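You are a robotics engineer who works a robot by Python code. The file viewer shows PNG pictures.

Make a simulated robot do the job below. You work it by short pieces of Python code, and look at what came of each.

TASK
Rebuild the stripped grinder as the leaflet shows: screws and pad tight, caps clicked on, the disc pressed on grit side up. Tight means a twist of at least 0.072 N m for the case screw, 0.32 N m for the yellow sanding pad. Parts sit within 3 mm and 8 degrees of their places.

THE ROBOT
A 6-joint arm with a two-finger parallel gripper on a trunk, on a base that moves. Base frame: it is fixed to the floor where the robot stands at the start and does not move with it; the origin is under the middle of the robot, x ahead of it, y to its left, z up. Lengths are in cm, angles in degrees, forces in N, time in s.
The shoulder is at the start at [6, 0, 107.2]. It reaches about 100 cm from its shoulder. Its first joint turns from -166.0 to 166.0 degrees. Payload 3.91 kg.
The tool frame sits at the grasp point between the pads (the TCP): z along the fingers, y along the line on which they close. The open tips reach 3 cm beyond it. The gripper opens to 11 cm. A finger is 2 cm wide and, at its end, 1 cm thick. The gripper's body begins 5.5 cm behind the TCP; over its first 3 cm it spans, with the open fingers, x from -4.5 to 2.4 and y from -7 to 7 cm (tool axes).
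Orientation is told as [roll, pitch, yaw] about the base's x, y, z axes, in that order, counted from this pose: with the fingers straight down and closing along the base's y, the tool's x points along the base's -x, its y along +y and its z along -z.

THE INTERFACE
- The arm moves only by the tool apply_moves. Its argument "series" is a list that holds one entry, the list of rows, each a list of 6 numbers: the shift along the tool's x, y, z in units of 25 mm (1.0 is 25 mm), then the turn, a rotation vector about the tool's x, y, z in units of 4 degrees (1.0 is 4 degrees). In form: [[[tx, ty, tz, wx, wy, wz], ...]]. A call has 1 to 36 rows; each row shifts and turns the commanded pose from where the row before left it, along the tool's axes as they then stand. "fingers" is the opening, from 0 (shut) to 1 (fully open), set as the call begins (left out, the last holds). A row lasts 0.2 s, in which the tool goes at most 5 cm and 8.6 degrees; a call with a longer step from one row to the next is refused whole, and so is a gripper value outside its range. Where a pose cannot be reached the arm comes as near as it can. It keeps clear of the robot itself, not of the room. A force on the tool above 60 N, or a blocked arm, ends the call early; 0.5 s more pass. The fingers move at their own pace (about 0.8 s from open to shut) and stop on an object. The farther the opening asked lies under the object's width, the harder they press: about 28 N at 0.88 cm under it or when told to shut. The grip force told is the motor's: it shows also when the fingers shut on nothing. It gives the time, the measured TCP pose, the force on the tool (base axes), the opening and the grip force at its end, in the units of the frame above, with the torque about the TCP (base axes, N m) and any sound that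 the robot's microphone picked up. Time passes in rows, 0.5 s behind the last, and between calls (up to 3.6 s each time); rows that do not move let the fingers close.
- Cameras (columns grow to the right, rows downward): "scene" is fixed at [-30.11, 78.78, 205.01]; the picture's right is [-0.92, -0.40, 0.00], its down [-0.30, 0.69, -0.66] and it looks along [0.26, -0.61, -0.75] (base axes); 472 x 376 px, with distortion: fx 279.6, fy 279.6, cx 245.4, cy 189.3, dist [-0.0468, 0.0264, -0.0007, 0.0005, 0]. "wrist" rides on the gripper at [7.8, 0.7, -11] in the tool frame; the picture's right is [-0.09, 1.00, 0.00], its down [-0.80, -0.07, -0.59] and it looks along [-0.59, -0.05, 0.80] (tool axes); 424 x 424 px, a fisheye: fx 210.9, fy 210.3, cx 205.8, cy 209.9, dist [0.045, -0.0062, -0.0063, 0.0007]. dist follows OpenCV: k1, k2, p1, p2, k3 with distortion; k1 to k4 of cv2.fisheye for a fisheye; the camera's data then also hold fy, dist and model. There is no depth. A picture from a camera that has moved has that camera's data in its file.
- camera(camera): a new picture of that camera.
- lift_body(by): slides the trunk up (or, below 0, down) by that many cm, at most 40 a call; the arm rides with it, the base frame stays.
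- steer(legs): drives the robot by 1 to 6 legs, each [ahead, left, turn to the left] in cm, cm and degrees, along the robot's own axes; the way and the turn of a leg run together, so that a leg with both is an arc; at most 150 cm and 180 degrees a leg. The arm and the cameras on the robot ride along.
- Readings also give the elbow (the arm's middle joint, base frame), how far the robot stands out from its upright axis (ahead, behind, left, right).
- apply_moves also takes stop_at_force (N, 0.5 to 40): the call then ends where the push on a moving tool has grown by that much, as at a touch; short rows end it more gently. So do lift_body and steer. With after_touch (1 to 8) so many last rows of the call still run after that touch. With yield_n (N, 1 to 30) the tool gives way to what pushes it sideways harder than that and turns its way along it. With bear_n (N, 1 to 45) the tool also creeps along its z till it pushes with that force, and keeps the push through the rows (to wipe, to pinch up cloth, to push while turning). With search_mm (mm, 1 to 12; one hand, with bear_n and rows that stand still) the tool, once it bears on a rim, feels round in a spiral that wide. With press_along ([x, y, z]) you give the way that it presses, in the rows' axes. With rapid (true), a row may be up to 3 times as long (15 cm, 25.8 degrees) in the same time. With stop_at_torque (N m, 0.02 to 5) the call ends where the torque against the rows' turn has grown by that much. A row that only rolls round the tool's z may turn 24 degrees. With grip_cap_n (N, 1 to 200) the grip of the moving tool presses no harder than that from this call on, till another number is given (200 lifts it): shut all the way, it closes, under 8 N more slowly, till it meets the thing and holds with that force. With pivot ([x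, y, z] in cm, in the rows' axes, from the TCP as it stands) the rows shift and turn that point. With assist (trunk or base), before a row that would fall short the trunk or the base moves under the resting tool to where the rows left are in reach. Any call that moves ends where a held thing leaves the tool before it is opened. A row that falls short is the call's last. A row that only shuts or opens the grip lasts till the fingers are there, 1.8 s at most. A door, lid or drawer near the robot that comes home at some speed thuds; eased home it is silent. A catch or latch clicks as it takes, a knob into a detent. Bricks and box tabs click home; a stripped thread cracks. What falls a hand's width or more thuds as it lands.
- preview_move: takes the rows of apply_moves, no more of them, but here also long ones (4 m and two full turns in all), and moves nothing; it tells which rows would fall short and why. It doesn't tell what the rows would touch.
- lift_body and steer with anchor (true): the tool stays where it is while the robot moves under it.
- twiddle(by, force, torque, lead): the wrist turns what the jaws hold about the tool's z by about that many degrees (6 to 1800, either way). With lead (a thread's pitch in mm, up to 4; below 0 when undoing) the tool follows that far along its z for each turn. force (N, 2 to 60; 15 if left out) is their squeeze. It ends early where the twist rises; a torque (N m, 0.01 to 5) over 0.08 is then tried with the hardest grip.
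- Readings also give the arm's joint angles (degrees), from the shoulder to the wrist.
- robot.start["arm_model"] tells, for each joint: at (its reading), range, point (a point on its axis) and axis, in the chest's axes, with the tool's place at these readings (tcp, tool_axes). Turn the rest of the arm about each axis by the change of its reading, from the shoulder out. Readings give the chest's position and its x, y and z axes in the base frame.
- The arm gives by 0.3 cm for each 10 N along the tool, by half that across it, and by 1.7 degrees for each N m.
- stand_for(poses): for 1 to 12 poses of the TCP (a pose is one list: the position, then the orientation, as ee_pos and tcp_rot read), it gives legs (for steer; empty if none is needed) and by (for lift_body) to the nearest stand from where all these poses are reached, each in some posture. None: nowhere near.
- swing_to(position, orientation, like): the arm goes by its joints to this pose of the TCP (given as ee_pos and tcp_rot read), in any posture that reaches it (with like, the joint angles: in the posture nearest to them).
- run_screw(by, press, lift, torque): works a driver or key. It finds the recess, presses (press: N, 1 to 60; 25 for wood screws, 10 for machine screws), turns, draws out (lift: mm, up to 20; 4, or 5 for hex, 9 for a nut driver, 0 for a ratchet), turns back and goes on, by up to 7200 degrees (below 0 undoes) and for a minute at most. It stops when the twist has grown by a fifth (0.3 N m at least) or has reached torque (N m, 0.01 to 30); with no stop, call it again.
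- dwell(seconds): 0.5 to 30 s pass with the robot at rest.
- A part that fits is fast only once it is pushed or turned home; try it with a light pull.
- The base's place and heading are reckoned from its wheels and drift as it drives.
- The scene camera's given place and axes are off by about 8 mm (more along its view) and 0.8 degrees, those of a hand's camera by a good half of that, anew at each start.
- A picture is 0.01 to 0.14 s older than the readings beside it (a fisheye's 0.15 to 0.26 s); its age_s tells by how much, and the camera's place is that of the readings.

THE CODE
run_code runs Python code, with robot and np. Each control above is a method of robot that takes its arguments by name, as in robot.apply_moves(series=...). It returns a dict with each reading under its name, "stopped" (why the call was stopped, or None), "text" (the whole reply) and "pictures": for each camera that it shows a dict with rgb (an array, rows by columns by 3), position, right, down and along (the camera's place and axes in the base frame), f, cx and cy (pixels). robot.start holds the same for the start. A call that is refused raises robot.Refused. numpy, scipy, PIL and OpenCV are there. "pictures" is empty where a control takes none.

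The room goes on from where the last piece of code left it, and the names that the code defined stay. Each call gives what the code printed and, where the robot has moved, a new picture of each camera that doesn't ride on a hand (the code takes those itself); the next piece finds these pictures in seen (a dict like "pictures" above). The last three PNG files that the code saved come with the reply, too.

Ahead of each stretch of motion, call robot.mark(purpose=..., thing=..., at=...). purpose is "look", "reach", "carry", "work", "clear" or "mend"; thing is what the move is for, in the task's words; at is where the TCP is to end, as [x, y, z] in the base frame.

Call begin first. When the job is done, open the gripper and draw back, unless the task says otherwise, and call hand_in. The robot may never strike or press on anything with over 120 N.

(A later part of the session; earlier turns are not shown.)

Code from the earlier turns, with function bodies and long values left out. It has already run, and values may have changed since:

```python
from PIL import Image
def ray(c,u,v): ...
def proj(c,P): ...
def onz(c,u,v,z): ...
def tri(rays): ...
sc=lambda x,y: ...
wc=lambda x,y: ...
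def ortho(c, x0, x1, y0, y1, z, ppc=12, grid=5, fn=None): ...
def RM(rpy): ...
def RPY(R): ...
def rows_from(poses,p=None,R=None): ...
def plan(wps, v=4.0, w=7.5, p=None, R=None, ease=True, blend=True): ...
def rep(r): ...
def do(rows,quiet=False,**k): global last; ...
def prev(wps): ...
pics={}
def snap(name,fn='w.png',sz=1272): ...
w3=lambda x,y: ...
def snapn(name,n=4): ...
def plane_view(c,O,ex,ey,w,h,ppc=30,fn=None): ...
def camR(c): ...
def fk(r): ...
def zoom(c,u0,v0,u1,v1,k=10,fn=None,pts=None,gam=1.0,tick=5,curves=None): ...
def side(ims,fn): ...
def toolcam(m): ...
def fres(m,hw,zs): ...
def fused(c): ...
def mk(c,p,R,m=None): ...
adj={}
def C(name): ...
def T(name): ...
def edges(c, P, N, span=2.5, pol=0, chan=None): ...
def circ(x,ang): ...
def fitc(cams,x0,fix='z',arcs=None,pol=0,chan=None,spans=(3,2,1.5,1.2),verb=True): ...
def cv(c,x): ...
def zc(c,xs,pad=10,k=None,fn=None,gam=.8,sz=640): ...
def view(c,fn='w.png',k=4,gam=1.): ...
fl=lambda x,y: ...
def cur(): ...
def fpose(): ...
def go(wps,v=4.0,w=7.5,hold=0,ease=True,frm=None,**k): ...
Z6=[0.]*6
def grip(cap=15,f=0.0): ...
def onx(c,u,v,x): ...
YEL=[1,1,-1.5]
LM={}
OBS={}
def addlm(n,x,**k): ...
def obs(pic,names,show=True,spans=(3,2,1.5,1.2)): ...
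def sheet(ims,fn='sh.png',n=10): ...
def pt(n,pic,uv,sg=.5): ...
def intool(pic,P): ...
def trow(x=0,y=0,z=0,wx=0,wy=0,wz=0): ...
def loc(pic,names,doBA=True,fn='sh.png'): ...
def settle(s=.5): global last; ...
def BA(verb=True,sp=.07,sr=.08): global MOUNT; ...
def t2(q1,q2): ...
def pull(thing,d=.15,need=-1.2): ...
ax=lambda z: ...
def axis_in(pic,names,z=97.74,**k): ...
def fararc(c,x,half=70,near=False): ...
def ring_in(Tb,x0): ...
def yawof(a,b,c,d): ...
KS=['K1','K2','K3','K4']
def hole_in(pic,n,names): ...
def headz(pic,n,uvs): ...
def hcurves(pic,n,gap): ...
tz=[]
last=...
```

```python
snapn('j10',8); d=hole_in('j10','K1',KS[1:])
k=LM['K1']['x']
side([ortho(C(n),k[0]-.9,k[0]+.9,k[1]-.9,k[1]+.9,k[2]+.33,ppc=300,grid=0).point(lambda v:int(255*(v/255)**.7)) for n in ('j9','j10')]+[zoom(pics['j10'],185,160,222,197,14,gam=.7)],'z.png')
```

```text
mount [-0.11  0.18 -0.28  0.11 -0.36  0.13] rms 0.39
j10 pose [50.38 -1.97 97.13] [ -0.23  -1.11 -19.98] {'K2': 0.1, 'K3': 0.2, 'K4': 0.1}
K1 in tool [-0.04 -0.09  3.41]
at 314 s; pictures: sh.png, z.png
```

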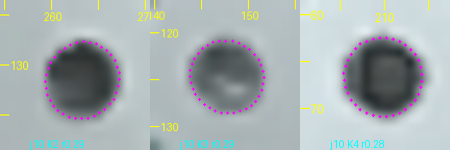

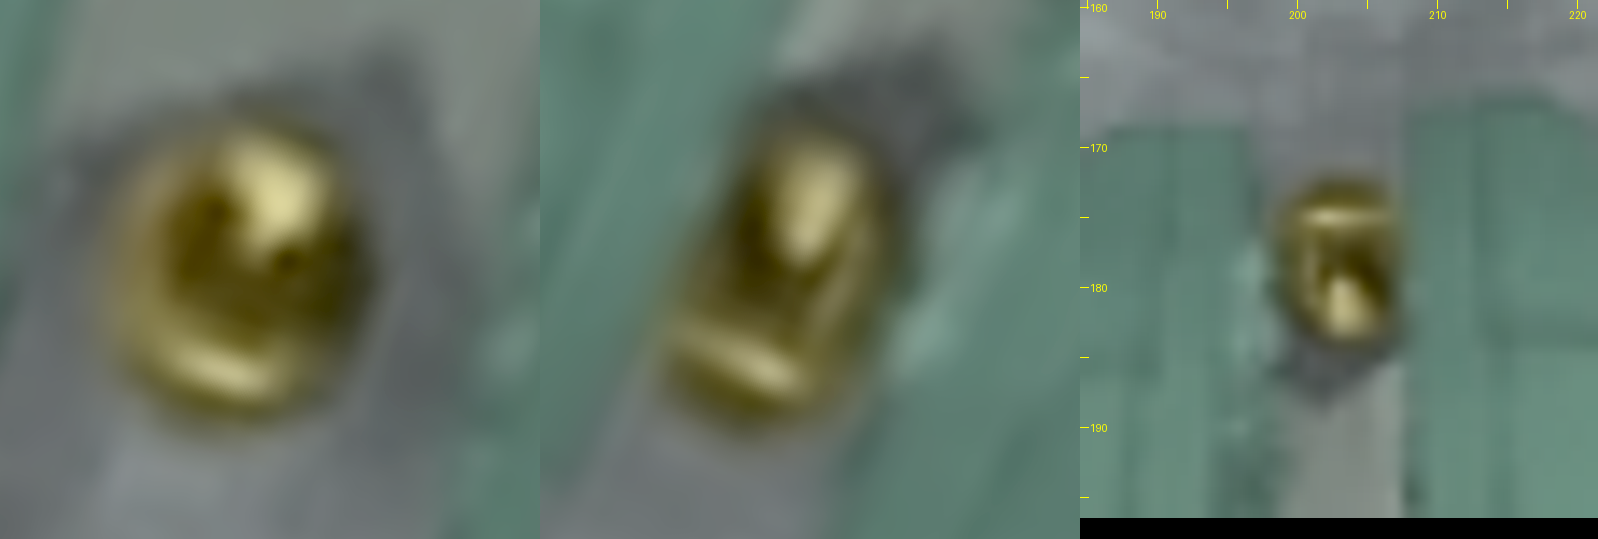

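```python
robot.mark(purpose='work',thing='case screw',at=[50.3,-2.0,96.95])
r=do([Z6,Z6,trow(0,-.03,.08),trow(0,0,.09)],fingers=.13)
r=grip(200); y0=r['tcp_rot'][2]
r=do([trow(wz=2)]*20,stop_at_torque=0.1)
print('turned',y0-r['tcp_rot'][2])
```

```text
t 315.4 pos [50.35, -2.09, 97.17] rot [-0.6, -1.4, -19.8] F [-0.4, -0.8, 0.3] T [0.0, -0.02, 0.06] open 1.43 grip 0.0 | stopped: None
   J [-6.3, 34.3, 0.0, 98.3, -1.7, 46.3, 27.4] chest [0.17, 0.05, 107.11] ["joints allow a turn about the tool's z of: [140.0, -200.0]"]
t 316.2 pos [50.34, -2.11, 97.19] rot [-0.3, -1.7, -19.9] F [1.0, 0.5, 3.0] T [0.02, -0.01, 0.0] open 0.75 grip 27.8 | stopped: None
   J [-6.2, 34.2, 0.0, 98.6, -1.4, 45.8, 27.1] chest [0.15, 0.06, 107.11] ['mean force: [0.27, 0.36, 1.63]', "joints allow a turn about the tool's z of: [140.0, -200.0]"]
t 322.6 pos [50.2, -2.13, 97.1] rot [0.4, -1.3, -60.1] F [-0.4, 0.5, 1.2] T [-0.01, 0.04, 0.06] open 0.75 grip 28.1 | stopped: None
   J [-6.2, 34.2, 0.0, 98.3, -1.3, 46.4, 67.1] chest [0.15, 0.06, 107.11] ["joints allow a turn about the tool's z of: [100.0, -240.0]"]
turned 40.2
at 323 s; pictures: scene
```

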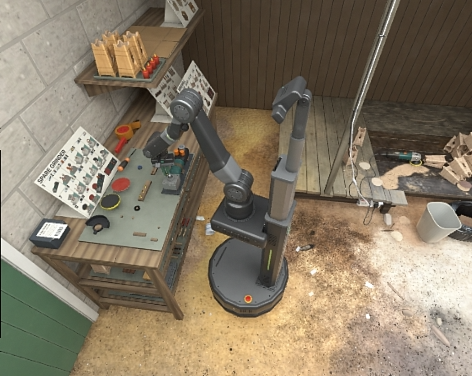

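```python
snapn('j11',8); view(pics['j11'])
c=C('j11')
print([(n,proj(c,LM[n]['x'][:3])) for n in KS])
zoom(pics['j11'],175,150,232,205,14,'z.png',gam=.7,curves=hcurves('j11','K1',0))
```

```text
[('K1', array([205.44, 176.6 ])), ('K2', array([218.34, 102.19])), ('K3', array([132.74, 168.8 ])), ('K4', array([132.47,  93.58]))]
at 323 s; pictures: w.png, z.png
```

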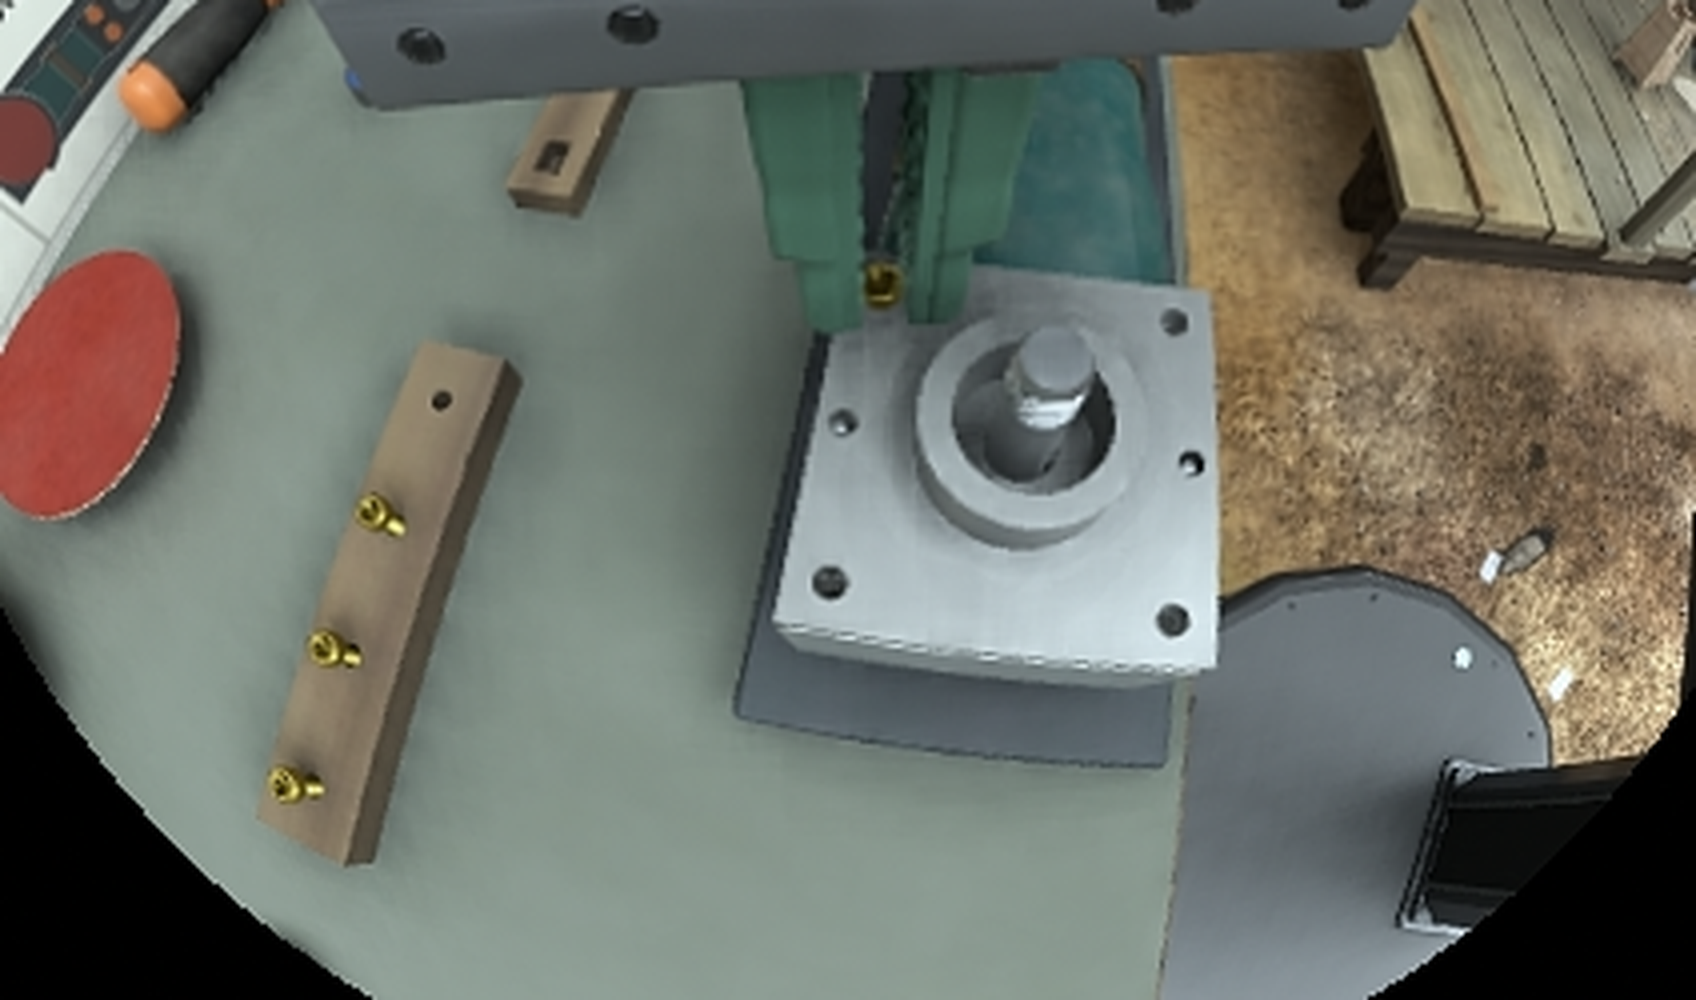

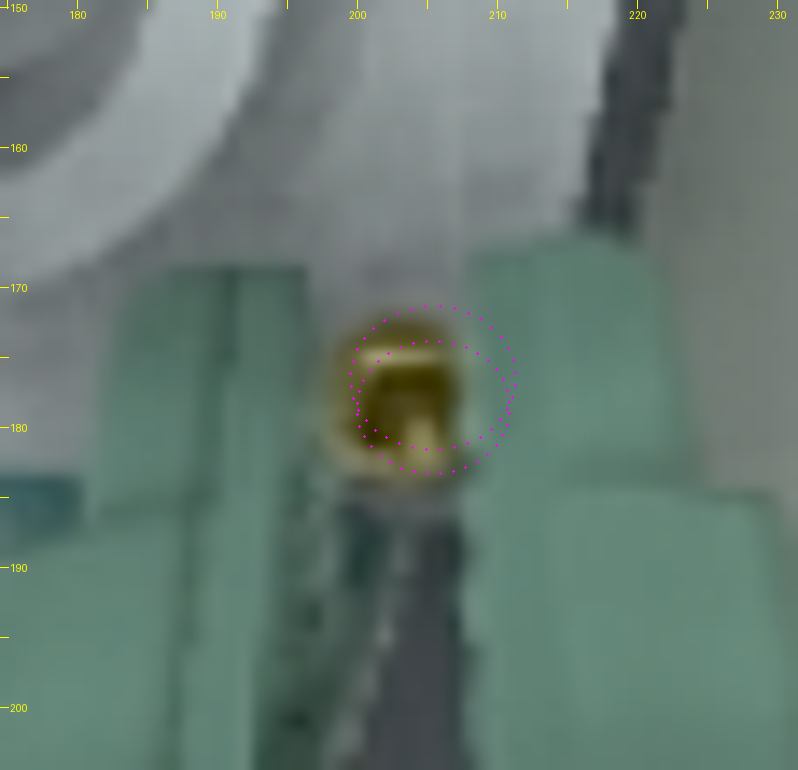

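```python
def obs_wide(pic,names):
    c=C(pic); sh=[]
    for n in names:
        L=LM[n]; x=fitc(c,L['x'],fix='zr',verb=False,spans=(3.5,3,2,1.5),**L['k']); sh.append(x[:3]-L['x'][:3])
    p,R=c['pose']; adj[pic]=(p-np.median(sh,0),R)
obs_wide('j11',KS[1:]); d=hole_in('j11','K1',KS[1:])
P=C('j11')['pose']; k=LM['K1']['x']
robot.mark(purpose='work',thing='case screw',at=[k[0],k[1],96.95])
rows=[Z6,Z6]+rows_from([(np.array([k[0],k[1],97.2]),RM((0,0,a))) for a in (-45,-23,-1,16.4)],*P)
rows=[Z6,Z6]+rows_from([(np.array([k[0],k[1],97.2]),RM((0,0,-60)))],*P)+[trow(wz=-20)]*3+[trow(wz=-16.4)]
r=do(rows,fingers=.14)
r=do([trow(0,0,.08)]*6,stop_at_force=3)
snapn('j12'); obs_wide('j12',KS[1:]); d=hole_in('j12','K1',KS[1:]+['spacer','capF'])
zoom(pics['j12'],175,150,232,205,12,'z.png',gam=.7,curves=hcurves('j12','K1',0))
```

```text
mount [-0.1   0.19 -0.3   0.11 -0.36  0.13] rms 0.43
j11 pose [50.37 -2.06 97.05] [  0.45  -1.31 -60.02] {'K2': 0.7, 'K3': 0.8, 'K4': 0.0}
K1 in tool [ 0.01 -0.    3.3 ]
t 325.0 pos [50.27, -2.16, 97.18] rot [0.3, -0.1, 16.5] F [0.5, 0.6, 0.1] T [-0.01, 0.03, -0.03] open 1.55 grip 0.1 | stopped: None
   J [-5.6, 34.6, 0.0, 97.4, 0.2, 47.9, -11.1] chest [0.16, 0.04, 107.11] ["joints allow a turn about the tool's z of: [180.0, -160.0]"]
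t 326.4 pos [50.27, -2.07, 96.98] rot [0.1, -0.1, 16.4] F [0.5, -0.2, 0.2] T [-0.02, -0.01, 0.02] open 1.55 grip 0.1 | stopped: stopped in row 5: the force on the tool changed by as much as was asked; the commanded pose now lies on the row's line, as far along as the tool got
   J [-5.6, 34.6, 0.0, 97.4, 0.2, 47.8, -10.9] chest [0.16, 0.05, 107.1] ["joints allow a turn about the tool's z of: [180.0, -160.0]", "stopped in row 5: the force on the tool changed by as much as was asked; the commanded pose now lies on the row's line, as far along as the tool got"]
mount [-0.1   0.19 -0.3   0.11 -0.36  0.13] rms 0.44
j12 pose [50.41 -2.12 97.  ] [ 0.19 -0.1  16.23] {'K2': 0.2, 'K3': 0.3, 'K4': 0.1, 'spacer': 0.1, 'capF': 0.4}
K1 in tool [-0.01  0.    3.27]
at 326 s; pictures: scene, sh.png, z.png
```

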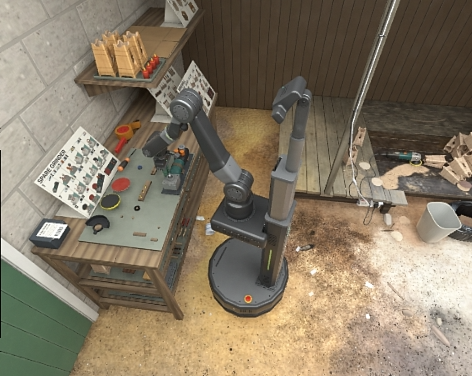

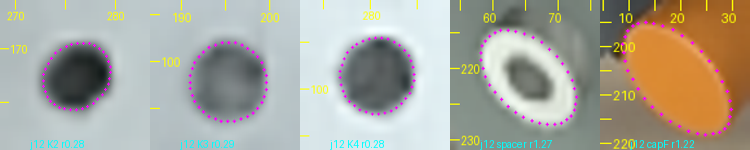

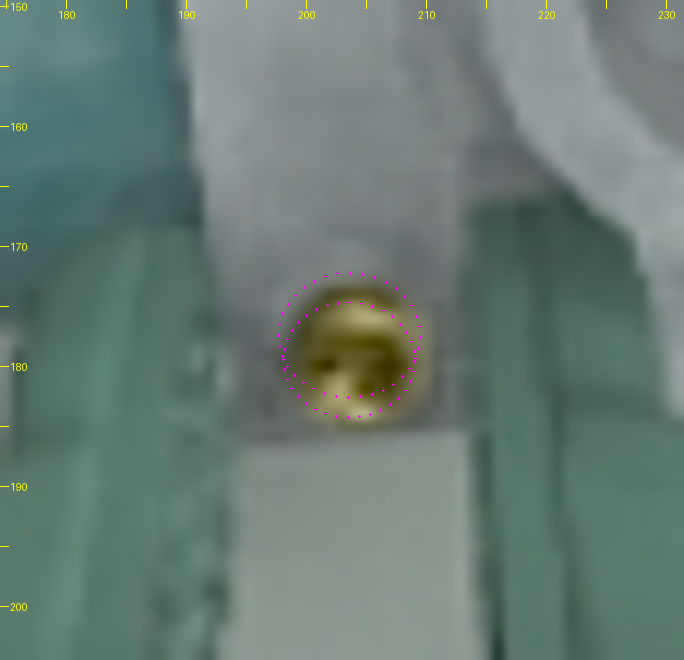

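```python
last=robot.twiddle(by=90,force=40,torque=0.1,lead=0.05); rep(last)
```

```text
t 334.9 pos [50.27, -1.99, 97.01] rot [-0.1, 0.2, -73.8] F [0.6, 0.3, 0.0] T [-0.06, -0.01, 0.01] open 1.52 grip 0.1 | stopped: None
   J [-5.7, 34.7, 0.0, 97.4, 0.3, 47.9, 79.3] chest [0.16, 0.05, 107.11] ['mean force: [0.0, 0.24, -0.18]', 'fingers rolled: 90.0', 'strokes: 2']
at 335 s; pictures: scene
```

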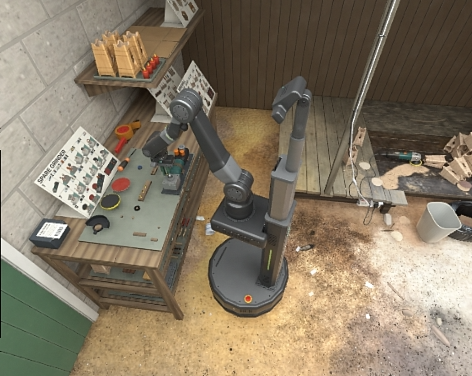

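```python
snapn('j13',12); obs_wide('j13',KS[1:]); d=hole_in('j13','K1',KS[1:])
k=LM['K1']['x']
def hp(n,k,h=.33,g=.6):
    im=ortho(C(n),k[0]-.7,k[0]+.7,k[1]-.7,k[1]+.7,k[2]+h,ppc=240,grid=0)
    a=np.array(im).astype(float); a=(a-a.min())/(a.max()-a.min()); return Image.fromarray((255*a**g).astype(np.uint8))
side([hp(n,k) for n in ('j9','j10','j11','j12','j13')],'z.png')
view(pics['j13'])
```

```text
mount [-0.1   0.19 -0.31  0.09 -0.35  0.13] rms 0.45
j13 pose [50.42 -1.99 97.  ] [ -0.07   0.21 -73.86] {'K2': 0.1, 'K3': 0.3, 'K4': 0.2}
K1 in tool [-0.11 -0.04  3.25]
at 335 s; pictures: sh.png, z.png, w.png
```

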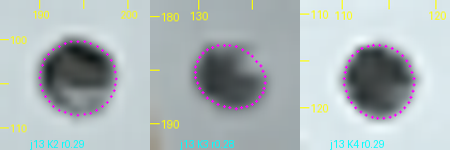

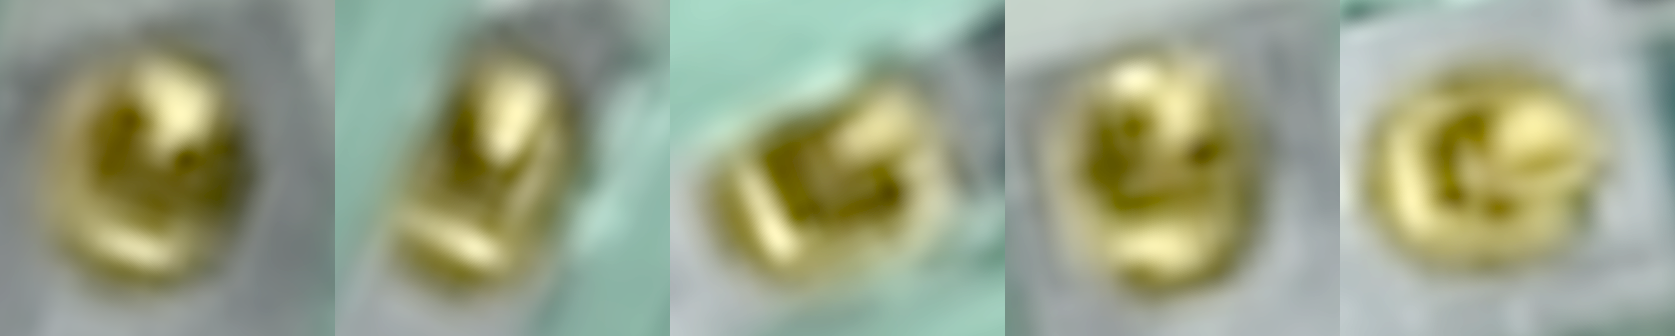

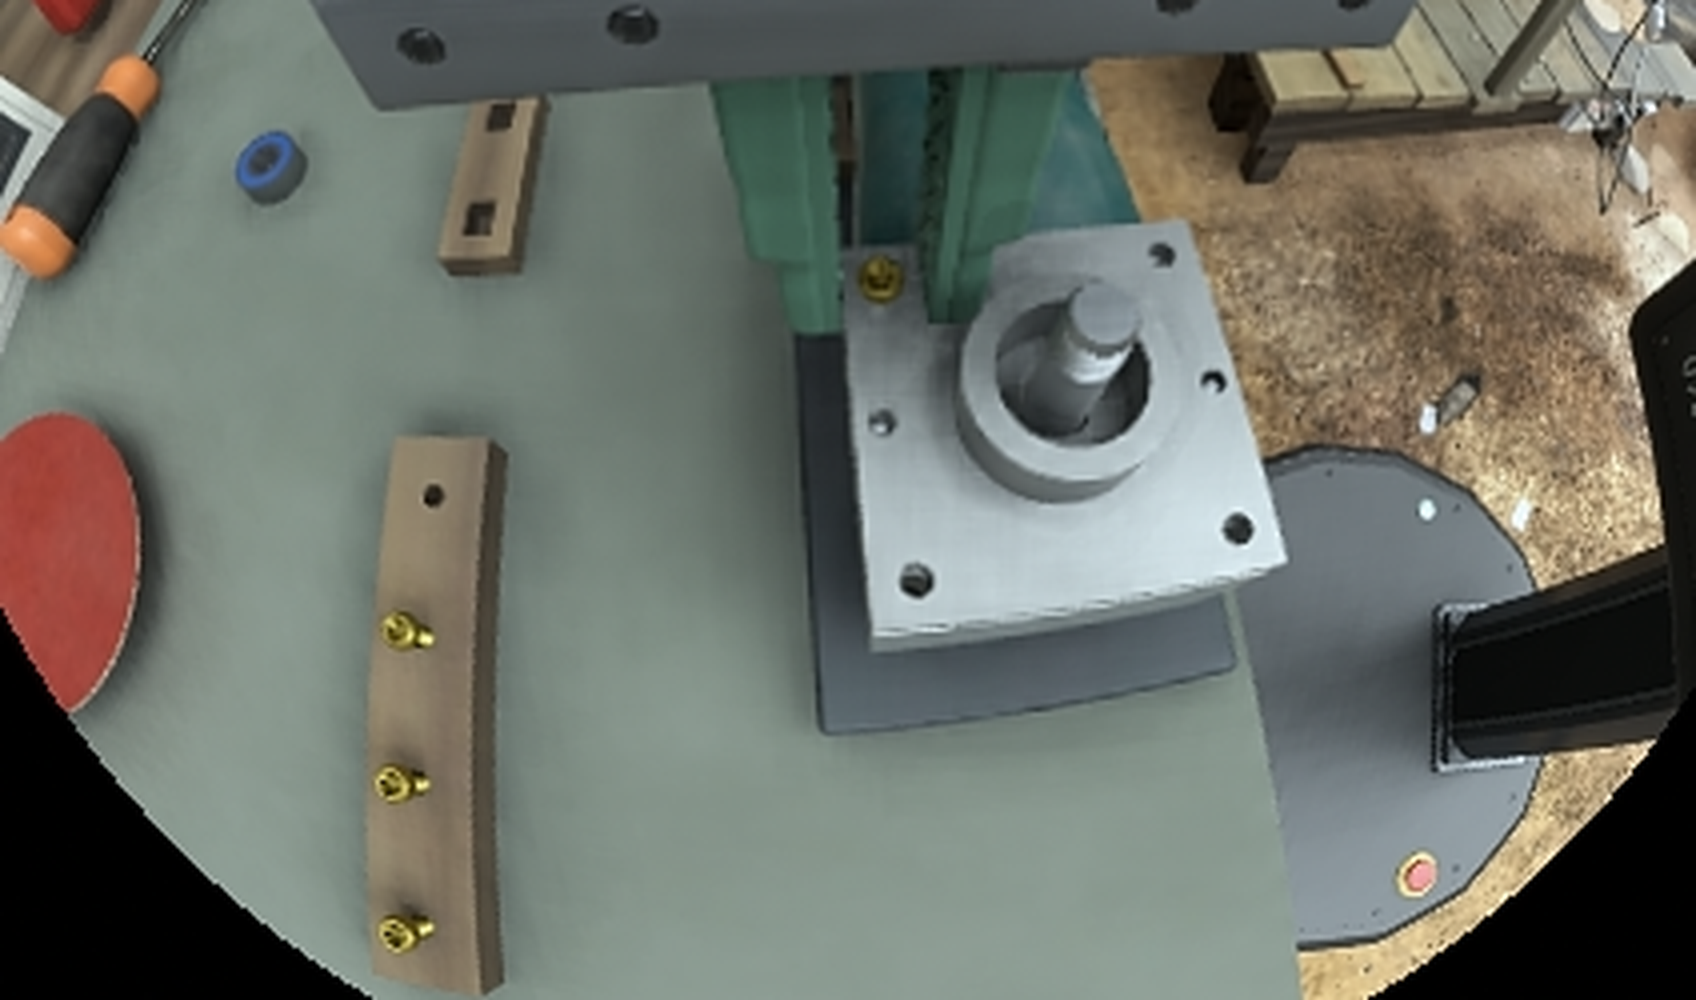

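```python
def tq(n):
    global last
    a=[]
    for i in range(n):
        last=robot.dwell(seconds=.5); a.append(last['ft_torque'])
    return np.array(a)
r=grip(200)
a0=tq(6); print('gripped, no twist',a0[:,2],a0.mean(0))
r=do([trow(wz=3)]*5)
a=tq(14); print('after twist',a[:,2],a.mean(0).round(3).tolist(),last['mean force'],last['opening'])
```

```text
t 335.8 pos [50.26, -2.03, 97.04] rot [0.5, 0.3, -73.7] F [0.7, -1.0, 0.2] T [0.03, -0.04, 0.05] open 0.78 grip 27.8 | stopped: None
   J [-5.6, 34.5, 0.0, 97.6, 0.5, 47.5, 79.0] chest [0.17, 0.05, 107.11] ['mean force: [0.26, -0.1, 0.06]', "joints allow a turn about the tool's z of: [90.0, -250.0]"]
gripped, no twist [ 0.04 -0.01 -0.02  0.02 -0.01  0.01] [ 0.01 -0.01  0.01]
t 340.1 pos [50.26, -1.97, 97.04] rot [0.1, 0.4, -88.6] F [0.4, 1.5, 0.1] T [-0.01, -0.01, 0.04] open 0.78 grip 27.8 | stopped: None
   J [-5.6, 34.6, 0.0, 97.4, 0.5, 47.8, 93.9] chest [0.17, 0.05, 107.11] ["joints allow a turn about the tool's z of: [70.0, -260.0]"]
after twist [-0.01 -0.01 -0.02 -0.03 -0.01 -0.04  0.   -0.02 -0.04 -0.03 -0.02 -0.02  0.03 -0.01] [0.019, 0.012, -0.016] [-0.64, 0.6, -0.01] 0.78
at 347 s; pictures: scene
```

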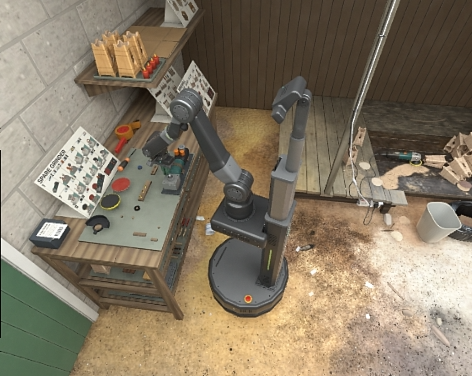

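```python
y0=last['tcp_rot'][2]
r=do([trow(wz=7)]*8,stop_at_torque=0.08)
print('turned',y0-r['tcp_rot'][2])
```

```text
t 348.2 pos [50.2, -2.09, 97.05] rot [0.0, 0.1, -97.7] F [-0.2, -0.1, 1.3] T [0.06, 0.01, -0.02] open 0.73 grip 27.9 | stopped: stopped in row 3: the torque grew by the amount asked; the commanded pose is now the measured one
   J [-5.7, 34.6, 0.0, 97.4, 0.2, 48.0, 103.4] chest [0.16, 0.05, 107.11] ["joints allow a turn about the tool's z of: [70.0, -270.0]", 'stopped in row 3: the torque grew by the amount asked; the commanded pose is now the measured one']
turned 9.100000000000009
at 348 s; pictures: scene
```

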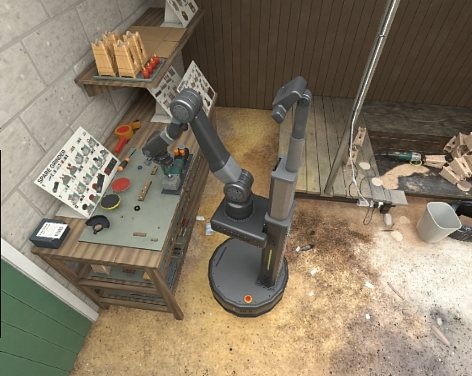

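```python
y0=last['tcp_rot'][2]
r=do([trow(wz=a) for a in (3,7,11,15,18)],stop_at_torque=0.11)
print('turned',y0-r['tcp_rot'][2])
```

```text
t 349.6 pos [50.2, -2.1, 97.07] rot [-0.3, 0.1, -110.1] F [-0.1, 0.3, 1.8] T [0.03, 0.05, -0.04] open 0.77 grip 28.1 | stopped: stopped in row 3: the torque grew by the amount asked; the commanded pose is now the measured one
   J [-5.6, 34.7, 0.0, 97.2, 0.4, 48.3, 115.4] chest [0.14, 0.06, 107.11] ["joints allow a turn about the tool's z of: [50.0, -280.0]", 'stopped in row 3: the torque grew by the amount asked; the commanded pose is now the measured one']
turned 12.399999999999991
at 350 s; pictures: scene
```

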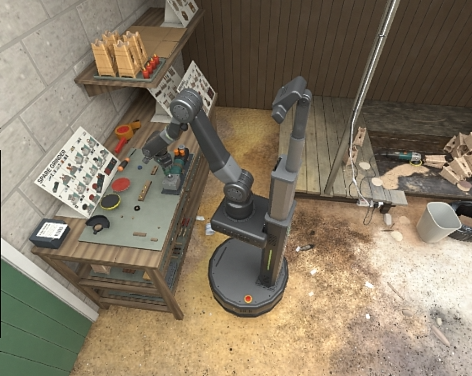

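```python
y0=last['tcp_rot'][2]
r=do([trow(wz=a) for a in (3,7,8,8,8,8)],stop_at_torque=0.14)
print('turned',y0-r['tcp_rot'][2])
```

```text
t 351.6 pos [50.21, -2.07, 97.08] rot [-0.1, -0.1, -152.1] F [-0.3, 0.2, -0.8] T [-0.01, 0.01, 0.09] open 0.76 grip 28.1 | stopped: None
   J [-5.7, 34.6, 0.0, 97.2, 0.1, 48.2, 157.7] chest [0.16, 0.06, 107.11] ["joints allow a turn about the tool's z of: [10.0, -330.0]"]
turned 42.0
at 352 s; pictures: scene
```

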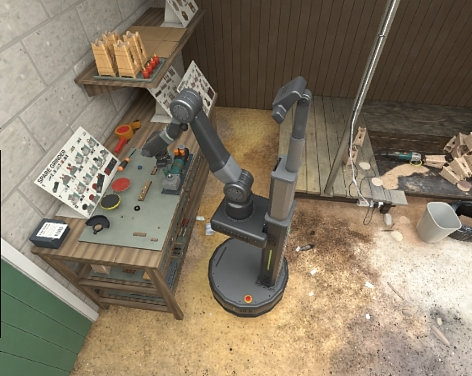

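```python
a=tq(10); print(a[:,2],a.mean(0).round(3).tolist(),last['mean force'],last['opening'],last['tcp_rot'])
```

```text
[-0.02  0.06  0.02 -0.05  0.   -0.02  0.02  0.06 -0.03  0.02] [0.04, 0.004, 0.006] [-0.58, 1.58, -0.22] 0.76 [-0.5, -0.2, -152.2]
at 357 s; pictures: scene
```

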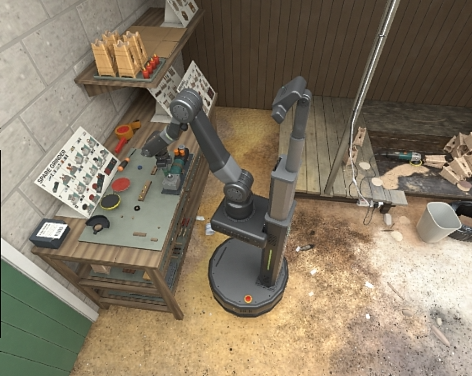

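```python
snapn('j14'); robot.mark(purpose='work',thing='case screw',at=list(cur()[0]))
Fp=0
for i in range(4):
    r=do([trow(.12,0,0),Z6,Z6,Z6],quiet=True); F=np.array(r['mean force']); print(r['ee_pos'],F,np.linalg.norm(F[:2]).round(1),r['opening'])
    if np.linalg.norm(F[:2])>19 or (i>0 and np.linalg.norm(F[:2])<Fp+1.5): break
    Fp=np.linalg.norm(F[:2])
for i in range(2):
    last=robot.dwell(seconds=1); print(last['mean force'])
snapn('j15'); side([zoom(pics[n],150,90,260,205,7,gam=.7) for n in ('j14','j15')],'z.png')
```

```text
[50.22, -2.08, 97.08] [-2.75 -0.18  0.22] 2.8 0.76
[50.23, -2.08, 97.08] [-4.17 -1.19  1.41] 4.3 0.76
[50.24, -2.07, 97.08] [-6.24 -2.12  1.56] 6.6 0.76
[50.35, -2.07, 97.14] [-10.02  -3.87   0.39] 10.7 0.76
[-9.53, -3.58, 0.02]
[-9.08, -3.52, -0.11]
at 362 s; pictures: scene, z.png
```

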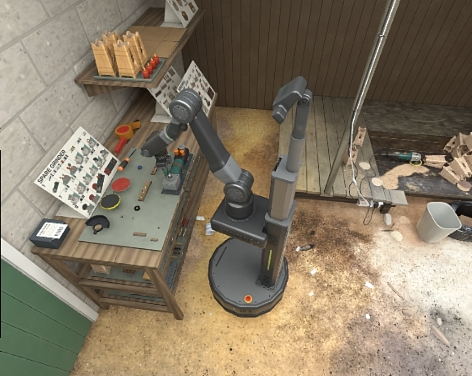

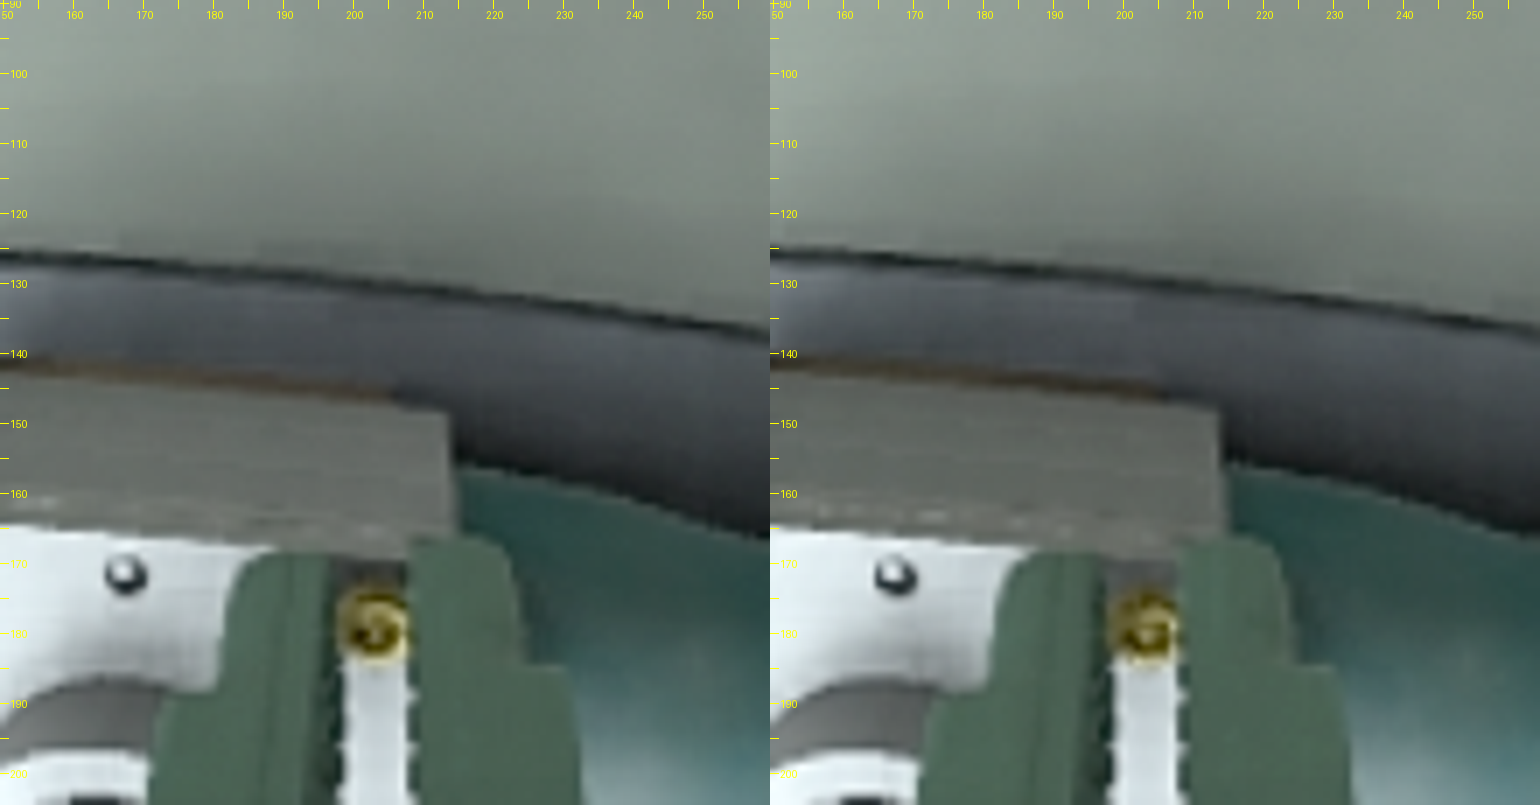

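```python
tot=.48
for i in range(3):
    r=do([trow(.2,0,0),Z6,Z6],quiet=True); tot+=.2; F=np.array(r['mean force']); print(r['ee_pos'],F,r['wrist_force'],np.linalg.norm(F[:2]).round(1),r['opening'],r['stopped'])
    if np.linalg.norm(F[:2])>20 or np.linalg.norm(F[:2])<Fp+1.5: break
    Fp=np.linalg.norm(F[:2])
snapn('j16'); side([zoom(pics[n],150,90,260,205,7,gam=.7) for n in ('j14','j16')],'z.png')
r=do([trow(-min(np.linalg.norm(F[:2])/22,tot),0,0),Z6,Z6])
```

```text
[50.39, -2.04, 97.14] [-11.3   -4.46   0.36] [-11.8, -4.2, 0.0] 12.1 0.76 None
t 363.6 pos [50.36, -2.05, 97.14] rot [-0.4, -0.4, -152.3] F [-2.8, -1.0, 1.0] T [-0.03, 0.12, 0.0] open 0.76 grip 27.9 | stopped: None
   J [-5.7, 34.8, 0.0, 96.9, 0.3, 48.7, 157.7] chest [0.1, 0.05, 107.09] ['mean force: [-2.98, -0.76, 1.6]', "joints allow a turn about the tool's z of: [10.0, -330.0]"]
at 364 s; pictures: scene, z.png
```

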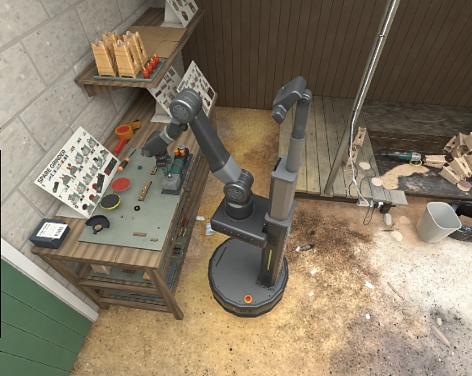

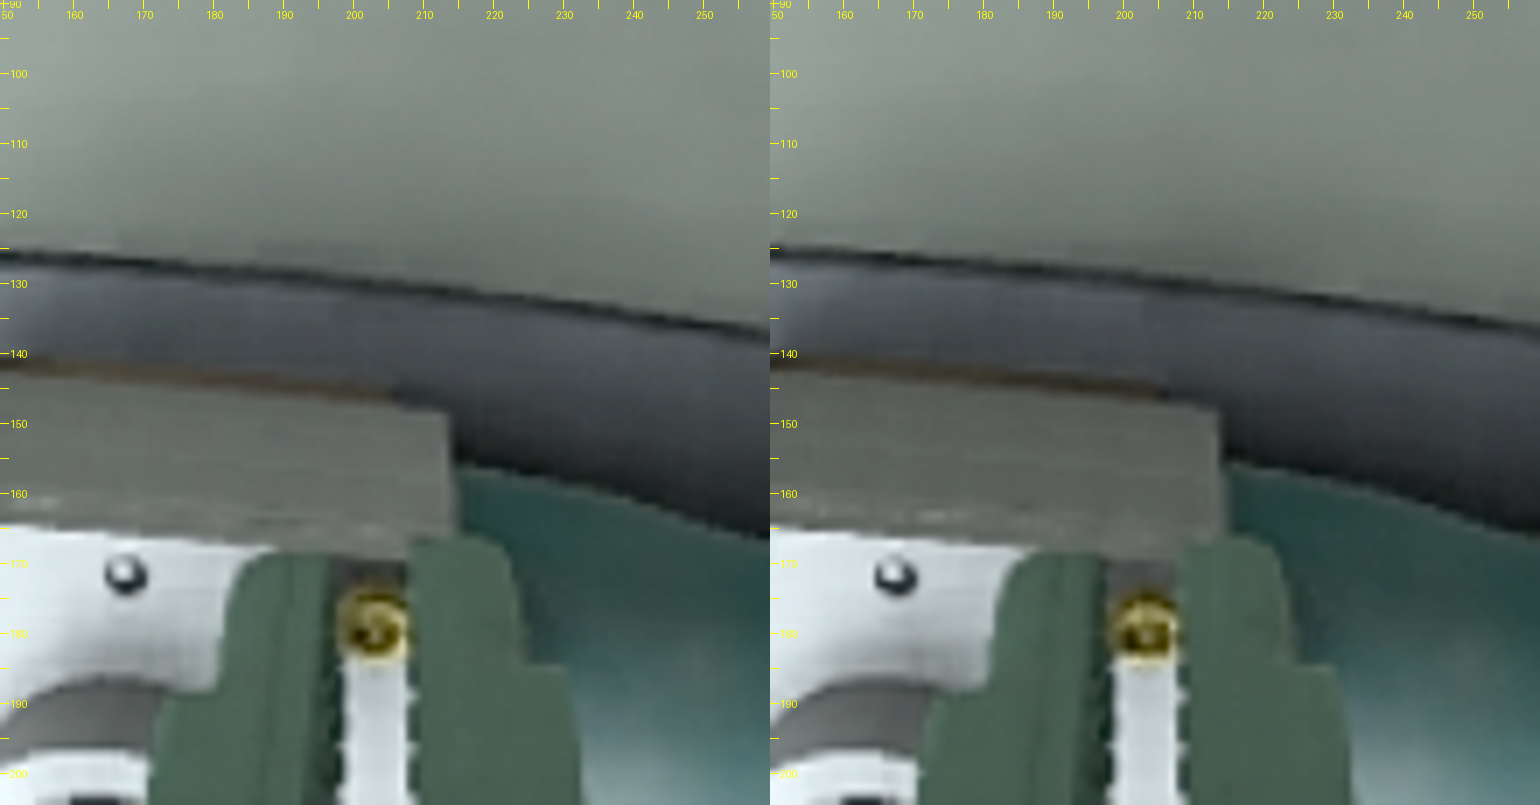

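```python
names=[];tot=0
for st in (.6,.3,.25):
    r=do([trow(st/2,0,0)]*2+[Z6,Z6],quiet=True); tot+=st; F=np.array(r['mean force']); f=np.linalg.norm(F[:2]); print(r['ee_pos'],F,f.round(1),r['opening'],r['chest position'])
    n='jj%d'%len(names); snapn(n); names.append(n)
    Tb=T(n); hd=fitc(Tb,[0,0,3.1,.45],fix='zr',arcs=[(-50,50),(130,230)],pol=-1,chan=YEL,spans=(3,2,1.5))
    if f>21 or abs(hd[0])>.3: break
side([zoom(pics[n],170,150,240,205,6,gam=.7) for n in ['j14']+names],'z.png')
r=do([trow(-min(f/20,tot)/2,0,0)]*2+[Z6,Z6])
```

```text
[50.4, -2.04, 97.14] [-11.56  -4.46  -0.23] 12.4 0.76 [-0.09, -0.16, 107.14]
circle [-0.247, -0.018, 3.1, 0.45] med res px 0.32
[50.46, -1.97, 97.22] [-14.98  -8.92   0.58] 17.4 0.76 [-0.12, -0.2, 107.14]
circle [-0.186, -0.011, 3.1, 0.45] med res px 0.29
[50.73, -1.78, 97.02] [-15.32  -9.06   2.22] 17.8 0.76 [-0.12, -0.19, 107.14]
circle [-0.183, -0.146, 3.1, 0.45] med res px 0.58
t 367.2 pos [50.68, -1.8, 97.03] rot [-0.3, -0.2, -152.2] F [-0.9, 0.2, 2.0] T [-0.03, 0.04, 0.01] open 0.76 grip 27.9 | stopped: None
   J [-5.8, 35.1, 0.0, 96.4, 0.3, 48.7, 157.9] chest [0.11, -0.01, 107.1] ['mean force: [-1.14, 0.0, 1.69]', "joints allow a turn about the tool's z of: [10.0, -330.0]"]
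at 367 s; pictures: scene, z.png
```

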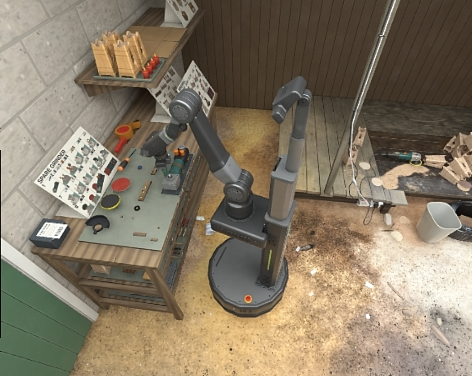

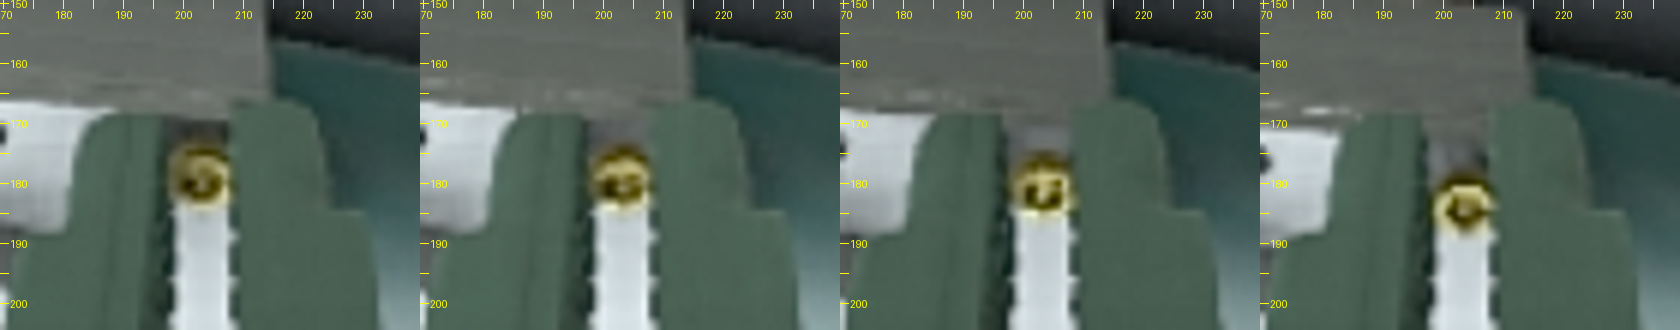

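```python
k=LM['K1']['x']
robot.mark(purpose='work',thing='case screw',at=[k[0],k[1],97.3])
do([Z6],fingers=.13,quiet=True)
P=fpose()
r=do(rows_from([(np.array([k[0],k[1],98.0]),RM((0,0,-152)))],*P)+[trow(wz=-21)]*8,quiet=False)
r=do([Z6,Z6,Z6],fingers=0)
snapn('j17'); obs_wide('j17',KS[1:]); d=hole_in('j17','K1',KS[1:]+['spacer','capF'])
```

```text
t 370.3 pos [50.38, -2.0, 98.09] rot [0.3, 0.0, 16.1] F [-0.1, -0.2, -1.2] T [0.01, 0.0, 0.04] open 1.44 grip 0.2 | stopped: None
   J [-5.6, 33.6, 0.0, 96.6, 0.3, 49.9, -10.7] chest [0.1, -0.03, 107.1] ["joints allow a turn about the tool's z of: [180.0, -160.0]"]
t 371.4 pos [50.41, -2.08, 98.12] rot [0.0, 0.0, 16.0] F [-0.1, -0.2, 0.3] T [-0.01, -0.01, -0.01] open 0.0 grip 19.4 | stopped: None
   J [-5.7, 33.5, 0.0, 96.9, 0.0, 49.5, -10.5] chest [0.1, -0.03, 107.1] ['mean force: [0.07, -0.14, 0.07]', "joints allow a turn about the tool's z of: [180.0, -160.0]"]
mount [-0.1   0.19 -0.31  0.09 -0.34  0.13] rms 0.45
j17 pose [50.43 -2.13 98.08] [ 0.   -0.09 15.98] {'K2': 0.2, 'K3': 0.2, 'K4': 0.1, 'spacer': 0.1, 'capF': 0.3}
K1 in tool [0.02 0.04 4.33]
at 371 s; pictures: scene, sh.png
```

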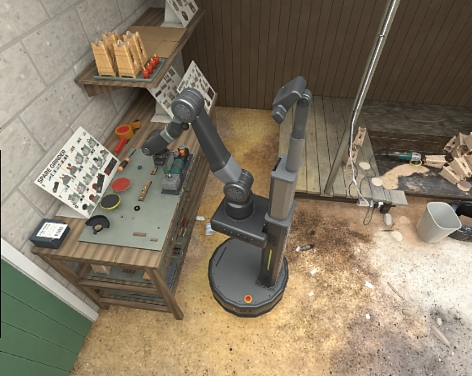

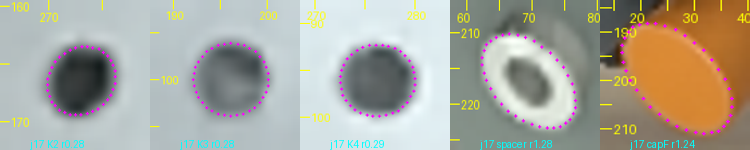

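```python
r=do([trow(0,0,.3),trow(0,0,.3)]+[Z6]*12,bear_n=38)
y0=r['tcp_rot'][2]
r=do([trow(wz=a) for a in (1,2)+(3,)*14],bear_n=38,stop_at_torque=0.11)
print('turned',y0-r['tcp_rot'][2])
```

```text
t 374.4 pos [50.43, -1.98, 97.29] rot [-0.2, -0.6, 16.2] F [-3.0, 1.1, 39.0] T [0.02, 0.07, 0.0] open 0.0 grip 19.1 | stopped: None
   J [-5.7, 34.6, 0.0, 97.1, 0.0, 47.8, -10.5] chest [-0.16, 0.05, 107.14] ['mean force: [-2.32, 0.7, 37.1]', "joints allow a turn about the tool's z of: [180.0, -160.0]"]
t 375.5 pos [50.54, -2.11, 97.39] rot [-0.1, -0.3, 13.9] F [0.6, 0.6, 4.4] T [0.04, 0.0, 0.0] open 0.0 grip 19.7 | stopped: stopped in row 3: the torque grew by the amount asked; the commanded pose is now the measured one
   J [-5.7, 34.4, 0.0, 96.9, -0.1, 48.3, -8.2] chest [0.08, 0.02, 107.13] ["joints allow a turn about the tool's z of: [180.0, -160.0]", 'stopped in row 3: the torque grew by the amount asked; the commanded pose is now the measured one']
turned 2.299999999999999
at 376 s; pictures: scene
```

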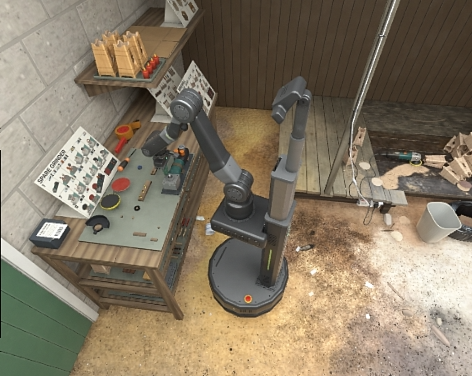

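```python
y0=last['tcp_rot'][2]
r=do([Z6]*8+[trow(wz=a) for a in (1,1.5)+(2,)*9],bear_n=38,stop_at_torque=0.17)
print('turned',y0-r['tcp_rot'][2])
if not r['stopped']:
    a=tq(6); print(a[:,2],last['mean force'])
```

```text
t 381.5 pos [50.56, -2.22, 97.34] rot [-0.1, -0.7, -5.9] F [-1.1, -0.7, 37.0] T [-0.04, 0.2, 0.11] open 0.0 grip 19.7 | stopped: None
   J [-5.6, 34.7, 0.0, 96.8, -0.3, 47.9, 11.6] chest [-0.15, -0.08, 107.21] ["joints allow a turn about the tool's z of: [160.0, -180.0]"]
turned 19.8
[0.   0.03 0.06 0.05 0.01 0.01] [-0.22, -1.39, 36.73]
at 385 s; pictures: scene
```

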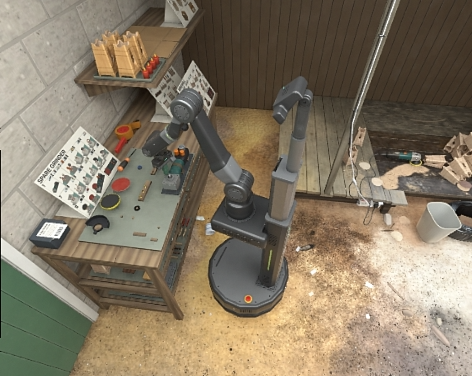

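```python
def to_screw(n,unload=1.15):
    q=LM[n]['x']; p,R=fpose()
    robot.mark(purpose='reach',thing='case screw',at=[q[0],q[1],93.6])
    if unload: do([trow(0,0,-unload*.6),trow(0,0,-unload*.4-.6)],quiet=True)
    p,R=fpose(); wp=[]
    zt=102.2 if p[0]<47 else 99.5
    wp=[((p[0],p[1],zt),(0,0,16.4)),((54.5,(p[1]+q[1])/2,zt),(0,0,16.4)),((q[0]-.4,q[1],95.6),(0,0,16.4)),((q[0],q[1],93.6),(0,0,16.4))]
    go(wp,v=3.5,hold=2,fingers=.18)
def head_in(pic,n):
    d=intool(pic,LM[n]['x']); Tb=T(pic)
    h=fitc(Tb,[d[0],d[1],d[2]+.08,.44],fix='zr',arcs=[(70,290)],pol=-1,chan=YEL,spans=(2.5,2,1.5))
    print('predicted',d,'seen',h); zoom(pics[pic],180,150,228,200,12,'z.png',gam=.8,curves=[cv(Tb,h)],pts=[proj(Tb,d)]); return np.array([h[0],h[1],d[2]])
to_screw('s2')
snapn('k1'); view(pics['k1']); d=head_in('k1','s2')
```

```text
t 388.1 pos [59.42, 6.91, 93.48] rot [0.1, -0.1, 16.3] F [0.3, 0.1, 0.8] T [0.0, 0.01, 0.03] open 1.99 grip 0.1 | stopped: None
   J [-14.3, 46.9, 0.0, 81.2, 0.0, 51.8, -2.0] chest [0.23, -0.03, 107.12] ['mean force: [0.03, 0.08, -0.1]', "joints allow a turn about the tool's z of: [170.0, -170.0]"]
circle [-0.124, 0.14, 3.912, 0.44] med res px 0.21
predicted [-0.13  0.09  3.83] seen [-0.12  0.14  3.91  0.44]
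at 388 s; pictures: scene, w.png, z.png
```

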